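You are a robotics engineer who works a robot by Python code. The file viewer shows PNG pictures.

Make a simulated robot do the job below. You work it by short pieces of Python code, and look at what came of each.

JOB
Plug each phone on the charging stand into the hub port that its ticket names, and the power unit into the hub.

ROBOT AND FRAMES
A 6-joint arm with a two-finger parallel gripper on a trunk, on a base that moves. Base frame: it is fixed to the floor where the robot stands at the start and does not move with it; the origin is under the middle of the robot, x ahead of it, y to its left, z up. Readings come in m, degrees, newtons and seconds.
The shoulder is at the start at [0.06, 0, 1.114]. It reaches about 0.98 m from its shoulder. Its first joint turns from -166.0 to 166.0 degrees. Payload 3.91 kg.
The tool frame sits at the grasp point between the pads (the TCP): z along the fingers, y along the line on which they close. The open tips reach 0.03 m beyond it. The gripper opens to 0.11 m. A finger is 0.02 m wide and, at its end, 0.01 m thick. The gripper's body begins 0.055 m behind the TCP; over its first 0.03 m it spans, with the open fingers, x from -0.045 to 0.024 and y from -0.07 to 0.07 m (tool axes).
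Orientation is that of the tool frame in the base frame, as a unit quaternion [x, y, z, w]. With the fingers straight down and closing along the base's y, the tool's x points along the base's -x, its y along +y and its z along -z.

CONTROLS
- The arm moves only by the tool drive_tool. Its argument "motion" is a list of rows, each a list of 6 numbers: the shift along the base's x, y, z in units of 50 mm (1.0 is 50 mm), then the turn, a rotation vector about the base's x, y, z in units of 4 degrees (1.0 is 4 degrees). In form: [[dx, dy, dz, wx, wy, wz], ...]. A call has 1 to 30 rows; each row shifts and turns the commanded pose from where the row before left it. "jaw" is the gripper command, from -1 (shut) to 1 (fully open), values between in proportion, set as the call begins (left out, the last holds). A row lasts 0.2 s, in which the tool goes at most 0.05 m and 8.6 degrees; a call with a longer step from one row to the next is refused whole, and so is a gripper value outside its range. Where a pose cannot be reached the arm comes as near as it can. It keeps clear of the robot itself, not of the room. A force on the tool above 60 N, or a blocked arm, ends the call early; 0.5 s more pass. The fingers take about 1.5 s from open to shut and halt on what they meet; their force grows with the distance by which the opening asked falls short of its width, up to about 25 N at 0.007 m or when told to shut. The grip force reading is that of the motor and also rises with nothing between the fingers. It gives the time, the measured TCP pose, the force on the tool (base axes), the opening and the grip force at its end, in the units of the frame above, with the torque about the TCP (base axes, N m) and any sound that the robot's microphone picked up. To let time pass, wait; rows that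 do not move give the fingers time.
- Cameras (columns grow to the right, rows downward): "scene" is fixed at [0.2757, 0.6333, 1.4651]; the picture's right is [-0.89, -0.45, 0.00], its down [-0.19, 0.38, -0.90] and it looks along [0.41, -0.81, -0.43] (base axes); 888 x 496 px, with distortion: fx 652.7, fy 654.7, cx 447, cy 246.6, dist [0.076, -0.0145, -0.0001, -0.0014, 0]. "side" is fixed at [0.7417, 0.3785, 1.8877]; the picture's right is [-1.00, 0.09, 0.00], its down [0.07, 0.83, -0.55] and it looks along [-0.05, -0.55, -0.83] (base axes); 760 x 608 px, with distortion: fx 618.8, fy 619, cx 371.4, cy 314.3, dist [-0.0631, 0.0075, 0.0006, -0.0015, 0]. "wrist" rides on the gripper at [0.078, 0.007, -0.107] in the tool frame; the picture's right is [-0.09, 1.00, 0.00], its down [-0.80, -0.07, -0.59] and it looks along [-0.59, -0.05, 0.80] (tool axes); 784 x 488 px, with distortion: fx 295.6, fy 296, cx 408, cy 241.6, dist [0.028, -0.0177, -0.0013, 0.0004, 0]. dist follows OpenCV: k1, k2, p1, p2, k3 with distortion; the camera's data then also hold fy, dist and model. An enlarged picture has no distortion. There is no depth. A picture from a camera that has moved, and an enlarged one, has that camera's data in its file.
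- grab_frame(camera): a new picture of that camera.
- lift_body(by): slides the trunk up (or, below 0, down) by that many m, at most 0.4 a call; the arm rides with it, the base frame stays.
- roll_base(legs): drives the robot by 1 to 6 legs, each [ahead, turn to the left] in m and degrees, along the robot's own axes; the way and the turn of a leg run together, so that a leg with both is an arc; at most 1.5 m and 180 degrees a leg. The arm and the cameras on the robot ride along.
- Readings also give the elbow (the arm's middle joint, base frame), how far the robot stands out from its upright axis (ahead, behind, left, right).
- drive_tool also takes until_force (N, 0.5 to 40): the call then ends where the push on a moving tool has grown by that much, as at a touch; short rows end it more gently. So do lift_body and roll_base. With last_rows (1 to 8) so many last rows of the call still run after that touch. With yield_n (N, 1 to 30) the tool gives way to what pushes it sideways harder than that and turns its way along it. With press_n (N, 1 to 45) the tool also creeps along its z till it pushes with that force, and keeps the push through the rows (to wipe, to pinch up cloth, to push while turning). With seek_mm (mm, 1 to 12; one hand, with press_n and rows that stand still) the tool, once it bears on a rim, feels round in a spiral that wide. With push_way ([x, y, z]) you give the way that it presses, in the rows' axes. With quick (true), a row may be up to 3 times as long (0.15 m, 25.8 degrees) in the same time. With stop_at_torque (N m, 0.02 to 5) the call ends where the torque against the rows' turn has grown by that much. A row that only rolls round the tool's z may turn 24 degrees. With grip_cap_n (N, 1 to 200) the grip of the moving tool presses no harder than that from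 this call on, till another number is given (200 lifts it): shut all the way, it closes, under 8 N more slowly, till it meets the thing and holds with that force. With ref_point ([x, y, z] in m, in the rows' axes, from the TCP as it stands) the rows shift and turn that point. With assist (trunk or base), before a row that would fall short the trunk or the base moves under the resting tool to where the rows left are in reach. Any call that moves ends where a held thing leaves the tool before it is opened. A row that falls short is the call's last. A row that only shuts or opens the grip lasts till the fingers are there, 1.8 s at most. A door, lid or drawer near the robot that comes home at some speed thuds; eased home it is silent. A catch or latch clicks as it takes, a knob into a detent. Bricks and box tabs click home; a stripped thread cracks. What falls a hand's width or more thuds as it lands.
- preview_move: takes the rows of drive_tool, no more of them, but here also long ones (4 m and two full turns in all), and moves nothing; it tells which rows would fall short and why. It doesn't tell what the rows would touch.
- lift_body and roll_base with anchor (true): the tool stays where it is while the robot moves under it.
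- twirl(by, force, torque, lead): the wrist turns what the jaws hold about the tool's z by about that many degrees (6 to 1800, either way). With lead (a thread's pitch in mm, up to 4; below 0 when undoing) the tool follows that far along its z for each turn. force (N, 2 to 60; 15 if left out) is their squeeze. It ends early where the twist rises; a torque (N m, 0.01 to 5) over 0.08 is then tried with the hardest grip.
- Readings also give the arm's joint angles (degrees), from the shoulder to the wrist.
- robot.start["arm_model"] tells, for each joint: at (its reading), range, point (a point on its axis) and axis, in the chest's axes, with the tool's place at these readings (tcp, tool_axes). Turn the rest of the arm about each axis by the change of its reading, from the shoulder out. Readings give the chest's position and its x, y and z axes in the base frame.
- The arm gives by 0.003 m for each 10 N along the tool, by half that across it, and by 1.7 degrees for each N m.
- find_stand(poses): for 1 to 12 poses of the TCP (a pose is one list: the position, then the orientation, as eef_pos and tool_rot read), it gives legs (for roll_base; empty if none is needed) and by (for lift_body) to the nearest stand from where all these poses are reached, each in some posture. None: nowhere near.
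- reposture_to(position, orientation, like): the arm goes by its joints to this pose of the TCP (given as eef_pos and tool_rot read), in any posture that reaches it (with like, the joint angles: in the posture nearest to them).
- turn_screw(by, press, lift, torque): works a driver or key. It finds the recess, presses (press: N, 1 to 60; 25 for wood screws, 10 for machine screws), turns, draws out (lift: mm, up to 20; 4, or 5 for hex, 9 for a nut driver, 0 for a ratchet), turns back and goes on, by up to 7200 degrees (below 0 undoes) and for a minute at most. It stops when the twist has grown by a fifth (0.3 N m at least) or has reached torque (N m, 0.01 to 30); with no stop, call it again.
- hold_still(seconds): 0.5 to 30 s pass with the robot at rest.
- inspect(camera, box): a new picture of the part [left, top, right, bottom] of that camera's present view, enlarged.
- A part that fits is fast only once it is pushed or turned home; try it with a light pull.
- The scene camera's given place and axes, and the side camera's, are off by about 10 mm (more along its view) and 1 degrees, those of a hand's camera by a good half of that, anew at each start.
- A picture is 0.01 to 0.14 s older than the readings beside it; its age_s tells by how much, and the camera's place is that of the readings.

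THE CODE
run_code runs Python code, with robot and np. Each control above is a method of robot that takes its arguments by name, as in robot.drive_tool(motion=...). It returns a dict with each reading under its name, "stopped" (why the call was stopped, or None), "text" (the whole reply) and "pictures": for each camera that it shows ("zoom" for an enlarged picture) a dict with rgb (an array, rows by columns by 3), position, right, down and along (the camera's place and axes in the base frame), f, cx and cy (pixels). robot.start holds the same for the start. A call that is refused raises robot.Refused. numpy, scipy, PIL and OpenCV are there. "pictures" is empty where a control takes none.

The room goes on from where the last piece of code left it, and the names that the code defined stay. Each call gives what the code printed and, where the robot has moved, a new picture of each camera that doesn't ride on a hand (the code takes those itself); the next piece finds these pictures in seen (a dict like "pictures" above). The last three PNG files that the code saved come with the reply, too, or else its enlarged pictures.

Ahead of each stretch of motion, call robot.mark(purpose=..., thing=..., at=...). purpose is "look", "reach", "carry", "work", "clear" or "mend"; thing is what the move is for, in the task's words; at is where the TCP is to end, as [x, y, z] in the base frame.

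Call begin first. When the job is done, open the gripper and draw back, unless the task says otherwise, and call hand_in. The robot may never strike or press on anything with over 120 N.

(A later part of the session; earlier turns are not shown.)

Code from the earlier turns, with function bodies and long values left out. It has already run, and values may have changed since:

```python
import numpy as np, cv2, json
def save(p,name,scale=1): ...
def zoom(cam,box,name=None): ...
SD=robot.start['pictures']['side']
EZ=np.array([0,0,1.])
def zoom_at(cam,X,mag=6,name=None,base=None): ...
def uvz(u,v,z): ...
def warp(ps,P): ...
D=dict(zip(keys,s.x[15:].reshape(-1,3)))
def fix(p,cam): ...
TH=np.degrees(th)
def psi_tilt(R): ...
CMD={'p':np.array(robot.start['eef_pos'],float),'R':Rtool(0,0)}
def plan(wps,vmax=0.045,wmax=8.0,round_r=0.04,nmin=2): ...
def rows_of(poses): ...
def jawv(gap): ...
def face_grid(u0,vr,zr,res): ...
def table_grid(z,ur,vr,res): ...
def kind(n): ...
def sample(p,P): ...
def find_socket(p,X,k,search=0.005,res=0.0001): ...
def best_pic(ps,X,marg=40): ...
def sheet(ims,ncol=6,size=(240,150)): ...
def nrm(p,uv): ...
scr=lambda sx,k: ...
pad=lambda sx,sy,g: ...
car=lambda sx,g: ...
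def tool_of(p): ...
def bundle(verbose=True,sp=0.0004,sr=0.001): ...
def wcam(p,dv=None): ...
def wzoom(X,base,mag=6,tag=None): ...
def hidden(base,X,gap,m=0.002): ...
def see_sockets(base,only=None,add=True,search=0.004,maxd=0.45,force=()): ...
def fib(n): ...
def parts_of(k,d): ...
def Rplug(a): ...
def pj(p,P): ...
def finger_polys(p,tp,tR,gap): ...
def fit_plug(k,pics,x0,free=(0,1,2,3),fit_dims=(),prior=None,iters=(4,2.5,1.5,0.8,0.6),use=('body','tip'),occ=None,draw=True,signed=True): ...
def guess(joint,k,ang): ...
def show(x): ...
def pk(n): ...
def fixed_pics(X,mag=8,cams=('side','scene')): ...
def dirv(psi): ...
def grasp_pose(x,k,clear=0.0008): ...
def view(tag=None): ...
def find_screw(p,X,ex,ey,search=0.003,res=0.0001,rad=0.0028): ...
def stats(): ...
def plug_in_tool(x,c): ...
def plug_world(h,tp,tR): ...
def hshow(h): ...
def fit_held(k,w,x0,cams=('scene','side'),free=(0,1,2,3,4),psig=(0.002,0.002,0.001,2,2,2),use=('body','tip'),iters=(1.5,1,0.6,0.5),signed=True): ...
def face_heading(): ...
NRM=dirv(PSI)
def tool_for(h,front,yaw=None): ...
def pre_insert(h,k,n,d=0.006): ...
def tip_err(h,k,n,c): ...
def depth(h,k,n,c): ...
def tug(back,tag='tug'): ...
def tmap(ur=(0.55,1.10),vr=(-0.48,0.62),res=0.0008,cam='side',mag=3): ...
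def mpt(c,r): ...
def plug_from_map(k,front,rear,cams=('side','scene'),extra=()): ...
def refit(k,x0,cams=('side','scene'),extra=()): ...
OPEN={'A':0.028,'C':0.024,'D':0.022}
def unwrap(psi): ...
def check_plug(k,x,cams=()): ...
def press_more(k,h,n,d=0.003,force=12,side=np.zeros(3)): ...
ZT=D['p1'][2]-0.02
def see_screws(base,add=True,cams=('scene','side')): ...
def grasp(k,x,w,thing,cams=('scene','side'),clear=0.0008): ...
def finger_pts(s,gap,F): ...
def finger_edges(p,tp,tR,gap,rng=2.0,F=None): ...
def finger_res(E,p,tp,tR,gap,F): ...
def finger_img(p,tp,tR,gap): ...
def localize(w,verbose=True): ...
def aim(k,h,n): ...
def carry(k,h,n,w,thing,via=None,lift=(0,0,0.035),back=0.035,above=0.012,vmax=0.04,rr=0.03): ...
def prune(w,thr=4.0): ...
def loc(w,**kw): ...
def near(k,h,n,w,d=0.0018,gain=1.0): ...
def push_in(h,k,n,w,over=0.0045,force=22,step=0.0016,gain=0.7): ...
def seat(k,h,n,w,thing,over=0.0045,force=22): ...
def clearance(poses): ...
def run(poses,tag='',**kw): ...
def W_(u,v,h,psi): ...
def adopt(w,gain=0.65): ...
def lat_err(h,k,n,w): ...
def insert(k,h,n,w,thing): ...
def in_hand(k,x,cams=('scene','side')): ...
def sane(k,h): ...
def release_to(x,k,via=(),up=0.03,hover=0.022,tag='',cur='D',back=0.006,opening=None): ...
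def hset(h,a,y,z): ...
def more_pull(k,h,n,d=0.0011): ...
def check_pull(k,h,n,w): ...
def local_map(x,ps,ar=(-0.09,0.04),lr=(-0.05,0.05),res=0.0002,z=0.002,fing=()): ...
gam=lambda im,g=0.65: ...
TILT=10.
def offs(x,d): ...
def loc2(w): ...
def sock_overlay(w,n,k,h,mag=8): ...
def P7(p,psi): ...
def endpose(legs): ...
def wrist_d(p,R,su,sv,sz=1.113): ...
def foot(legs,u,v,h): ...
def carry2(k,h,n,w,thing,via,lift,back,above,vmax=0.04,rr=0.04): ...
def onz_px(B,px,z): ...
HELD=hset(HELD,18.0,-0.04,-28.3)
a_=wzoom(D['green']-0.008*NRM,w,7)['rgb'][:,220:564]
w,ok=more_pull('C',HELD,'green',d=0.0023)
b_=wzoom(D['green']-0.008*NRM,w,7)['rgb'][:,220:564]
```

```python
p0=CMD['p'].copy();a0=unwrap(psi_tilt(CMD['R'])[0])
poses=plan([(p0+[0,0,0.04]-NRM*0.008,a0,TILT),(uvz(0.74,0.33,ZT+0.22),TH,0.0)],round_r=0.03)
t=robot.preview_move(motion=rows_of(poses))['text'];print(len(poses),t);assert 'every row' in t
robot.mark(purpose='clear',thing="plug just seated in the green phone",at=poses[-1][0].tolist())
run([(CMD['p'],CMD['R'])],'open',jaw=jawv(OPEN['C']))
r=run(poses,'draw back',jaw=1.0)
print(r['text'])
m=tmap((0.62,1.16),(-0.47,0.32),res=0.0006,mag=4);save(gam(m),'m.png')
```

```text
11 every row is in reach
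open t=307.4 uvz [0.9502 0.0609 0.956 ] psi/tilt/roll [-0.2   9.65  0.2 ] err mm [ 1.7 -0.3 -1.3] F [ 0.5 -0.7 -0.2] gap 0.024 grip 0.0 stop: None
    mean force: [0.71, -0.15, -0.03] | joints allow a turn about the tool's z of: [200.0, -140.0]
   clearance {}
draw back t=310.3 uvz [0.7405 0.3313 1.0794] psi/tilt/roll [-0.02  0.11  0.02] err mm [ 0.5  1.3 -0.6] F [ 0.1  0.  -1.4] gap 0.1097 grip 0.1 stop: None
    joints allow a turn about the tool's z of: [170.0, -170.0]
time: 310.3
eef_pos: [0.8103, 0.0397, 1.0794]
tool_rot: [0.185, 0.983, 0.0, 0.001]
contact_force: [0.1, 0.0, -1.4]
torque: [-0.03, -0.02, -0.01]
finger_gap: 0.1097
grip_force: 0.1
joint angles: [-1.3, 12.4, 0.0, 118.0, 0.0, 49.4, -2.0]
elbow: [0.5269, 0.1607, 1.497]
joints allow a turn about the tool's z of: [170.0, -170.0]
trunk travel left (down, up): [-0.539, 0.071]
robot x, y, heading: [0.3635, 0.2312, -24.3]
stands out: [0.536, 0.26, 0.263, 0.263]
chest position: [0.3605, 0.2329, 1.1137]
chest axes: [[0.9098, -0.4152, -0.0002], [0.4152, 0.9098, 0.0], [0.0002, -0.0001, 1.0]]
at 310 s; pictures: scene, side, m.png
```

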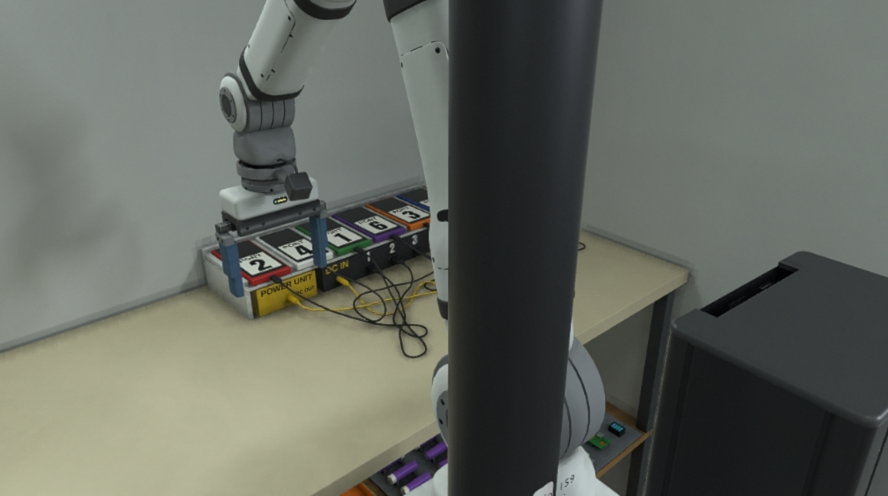

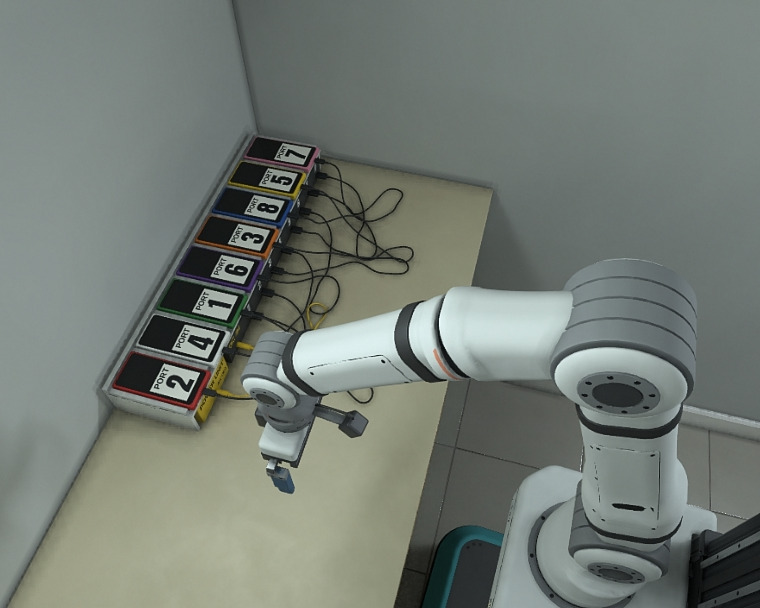

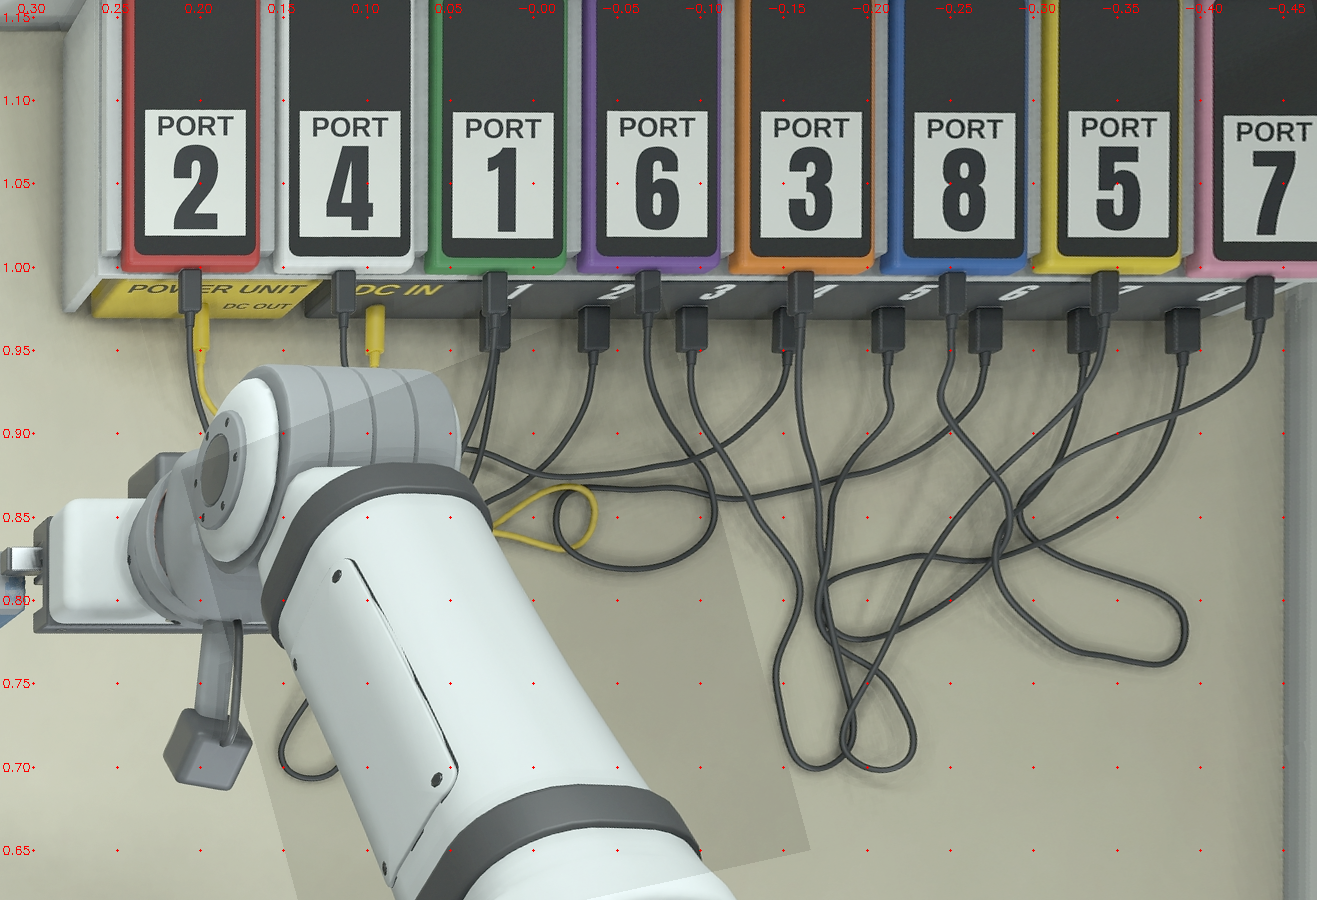

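```python
Bs=fix(SD,'side');tiles=[]
order=['red','white','green','purple','orange','blue','yellow','pink','dcout','dcin','p1','p2','p3','p4','p5','p6','p7','p8']
Lf=np.cross(EZ,NRM)
for n in order:
    p=fix(zoom_at('side',D[n]-0.012*NRM,8,base=Bs),'side')
    aa,ll=np.meshgrid(np.arange(0.012,-0.040,-0.0002),np.arange(0.0145,-0.0145,-0.0002),indexing='ij')
    P=D[n]+EZ*0.0035+aa[...,None]*NRM+ll[...,None]*Lf
    im=(255*(warp([p],P)/255.)**0.6).astype(np.uint8).copy();cv2.putText(im,n,(3,14),0,0.5,(255,0,0),1);cv2.line(im,(0,60),(12,60),(255,0,0),1);tiles.append(im)
blank=np.zeros_like(tiles[0])
save(np.vstack([np.hstack(tiles[:8]+[blank,blank]),np.hstack(tiles[8:])]),'p.png')
m=tmap((0.74,0.99),(-0.45,-0.15),res=0.0003,mag=6);save(gam(m),'m.png')
save(gam(zoom('scene',[240,205,440,317])['rgb']),'z.png')
```

```text
at 310 s; pictures: p.png, m.png, z.png
```

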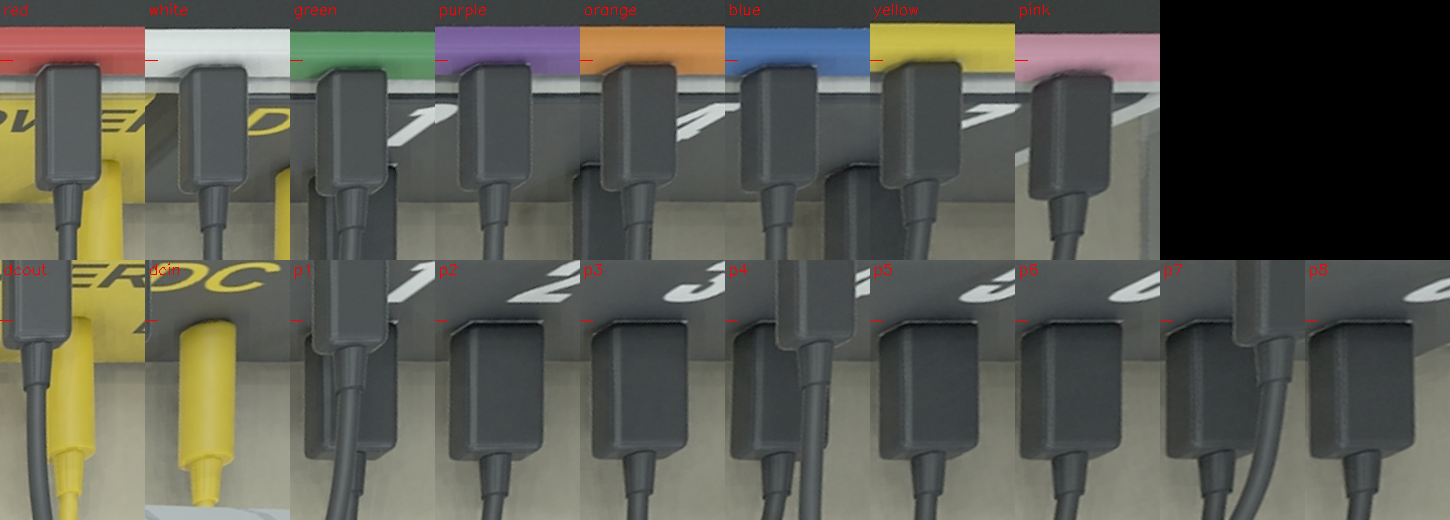

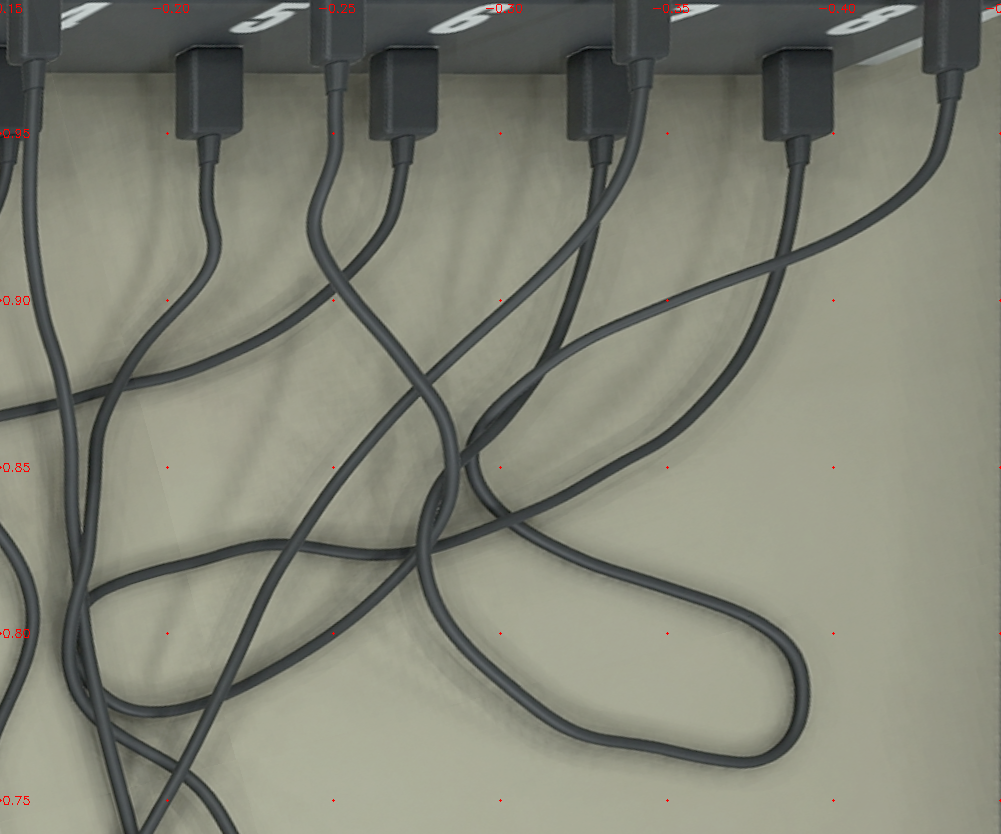

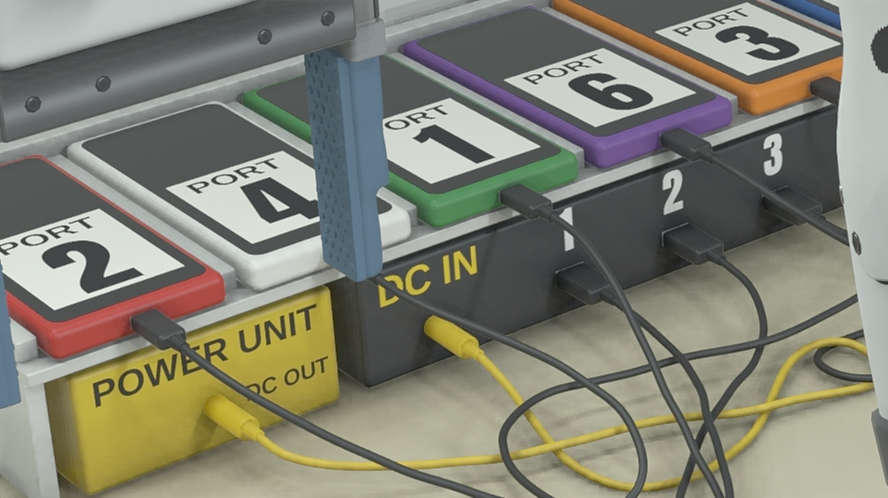

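Request:
hand_in()

```text
Handed in.
```

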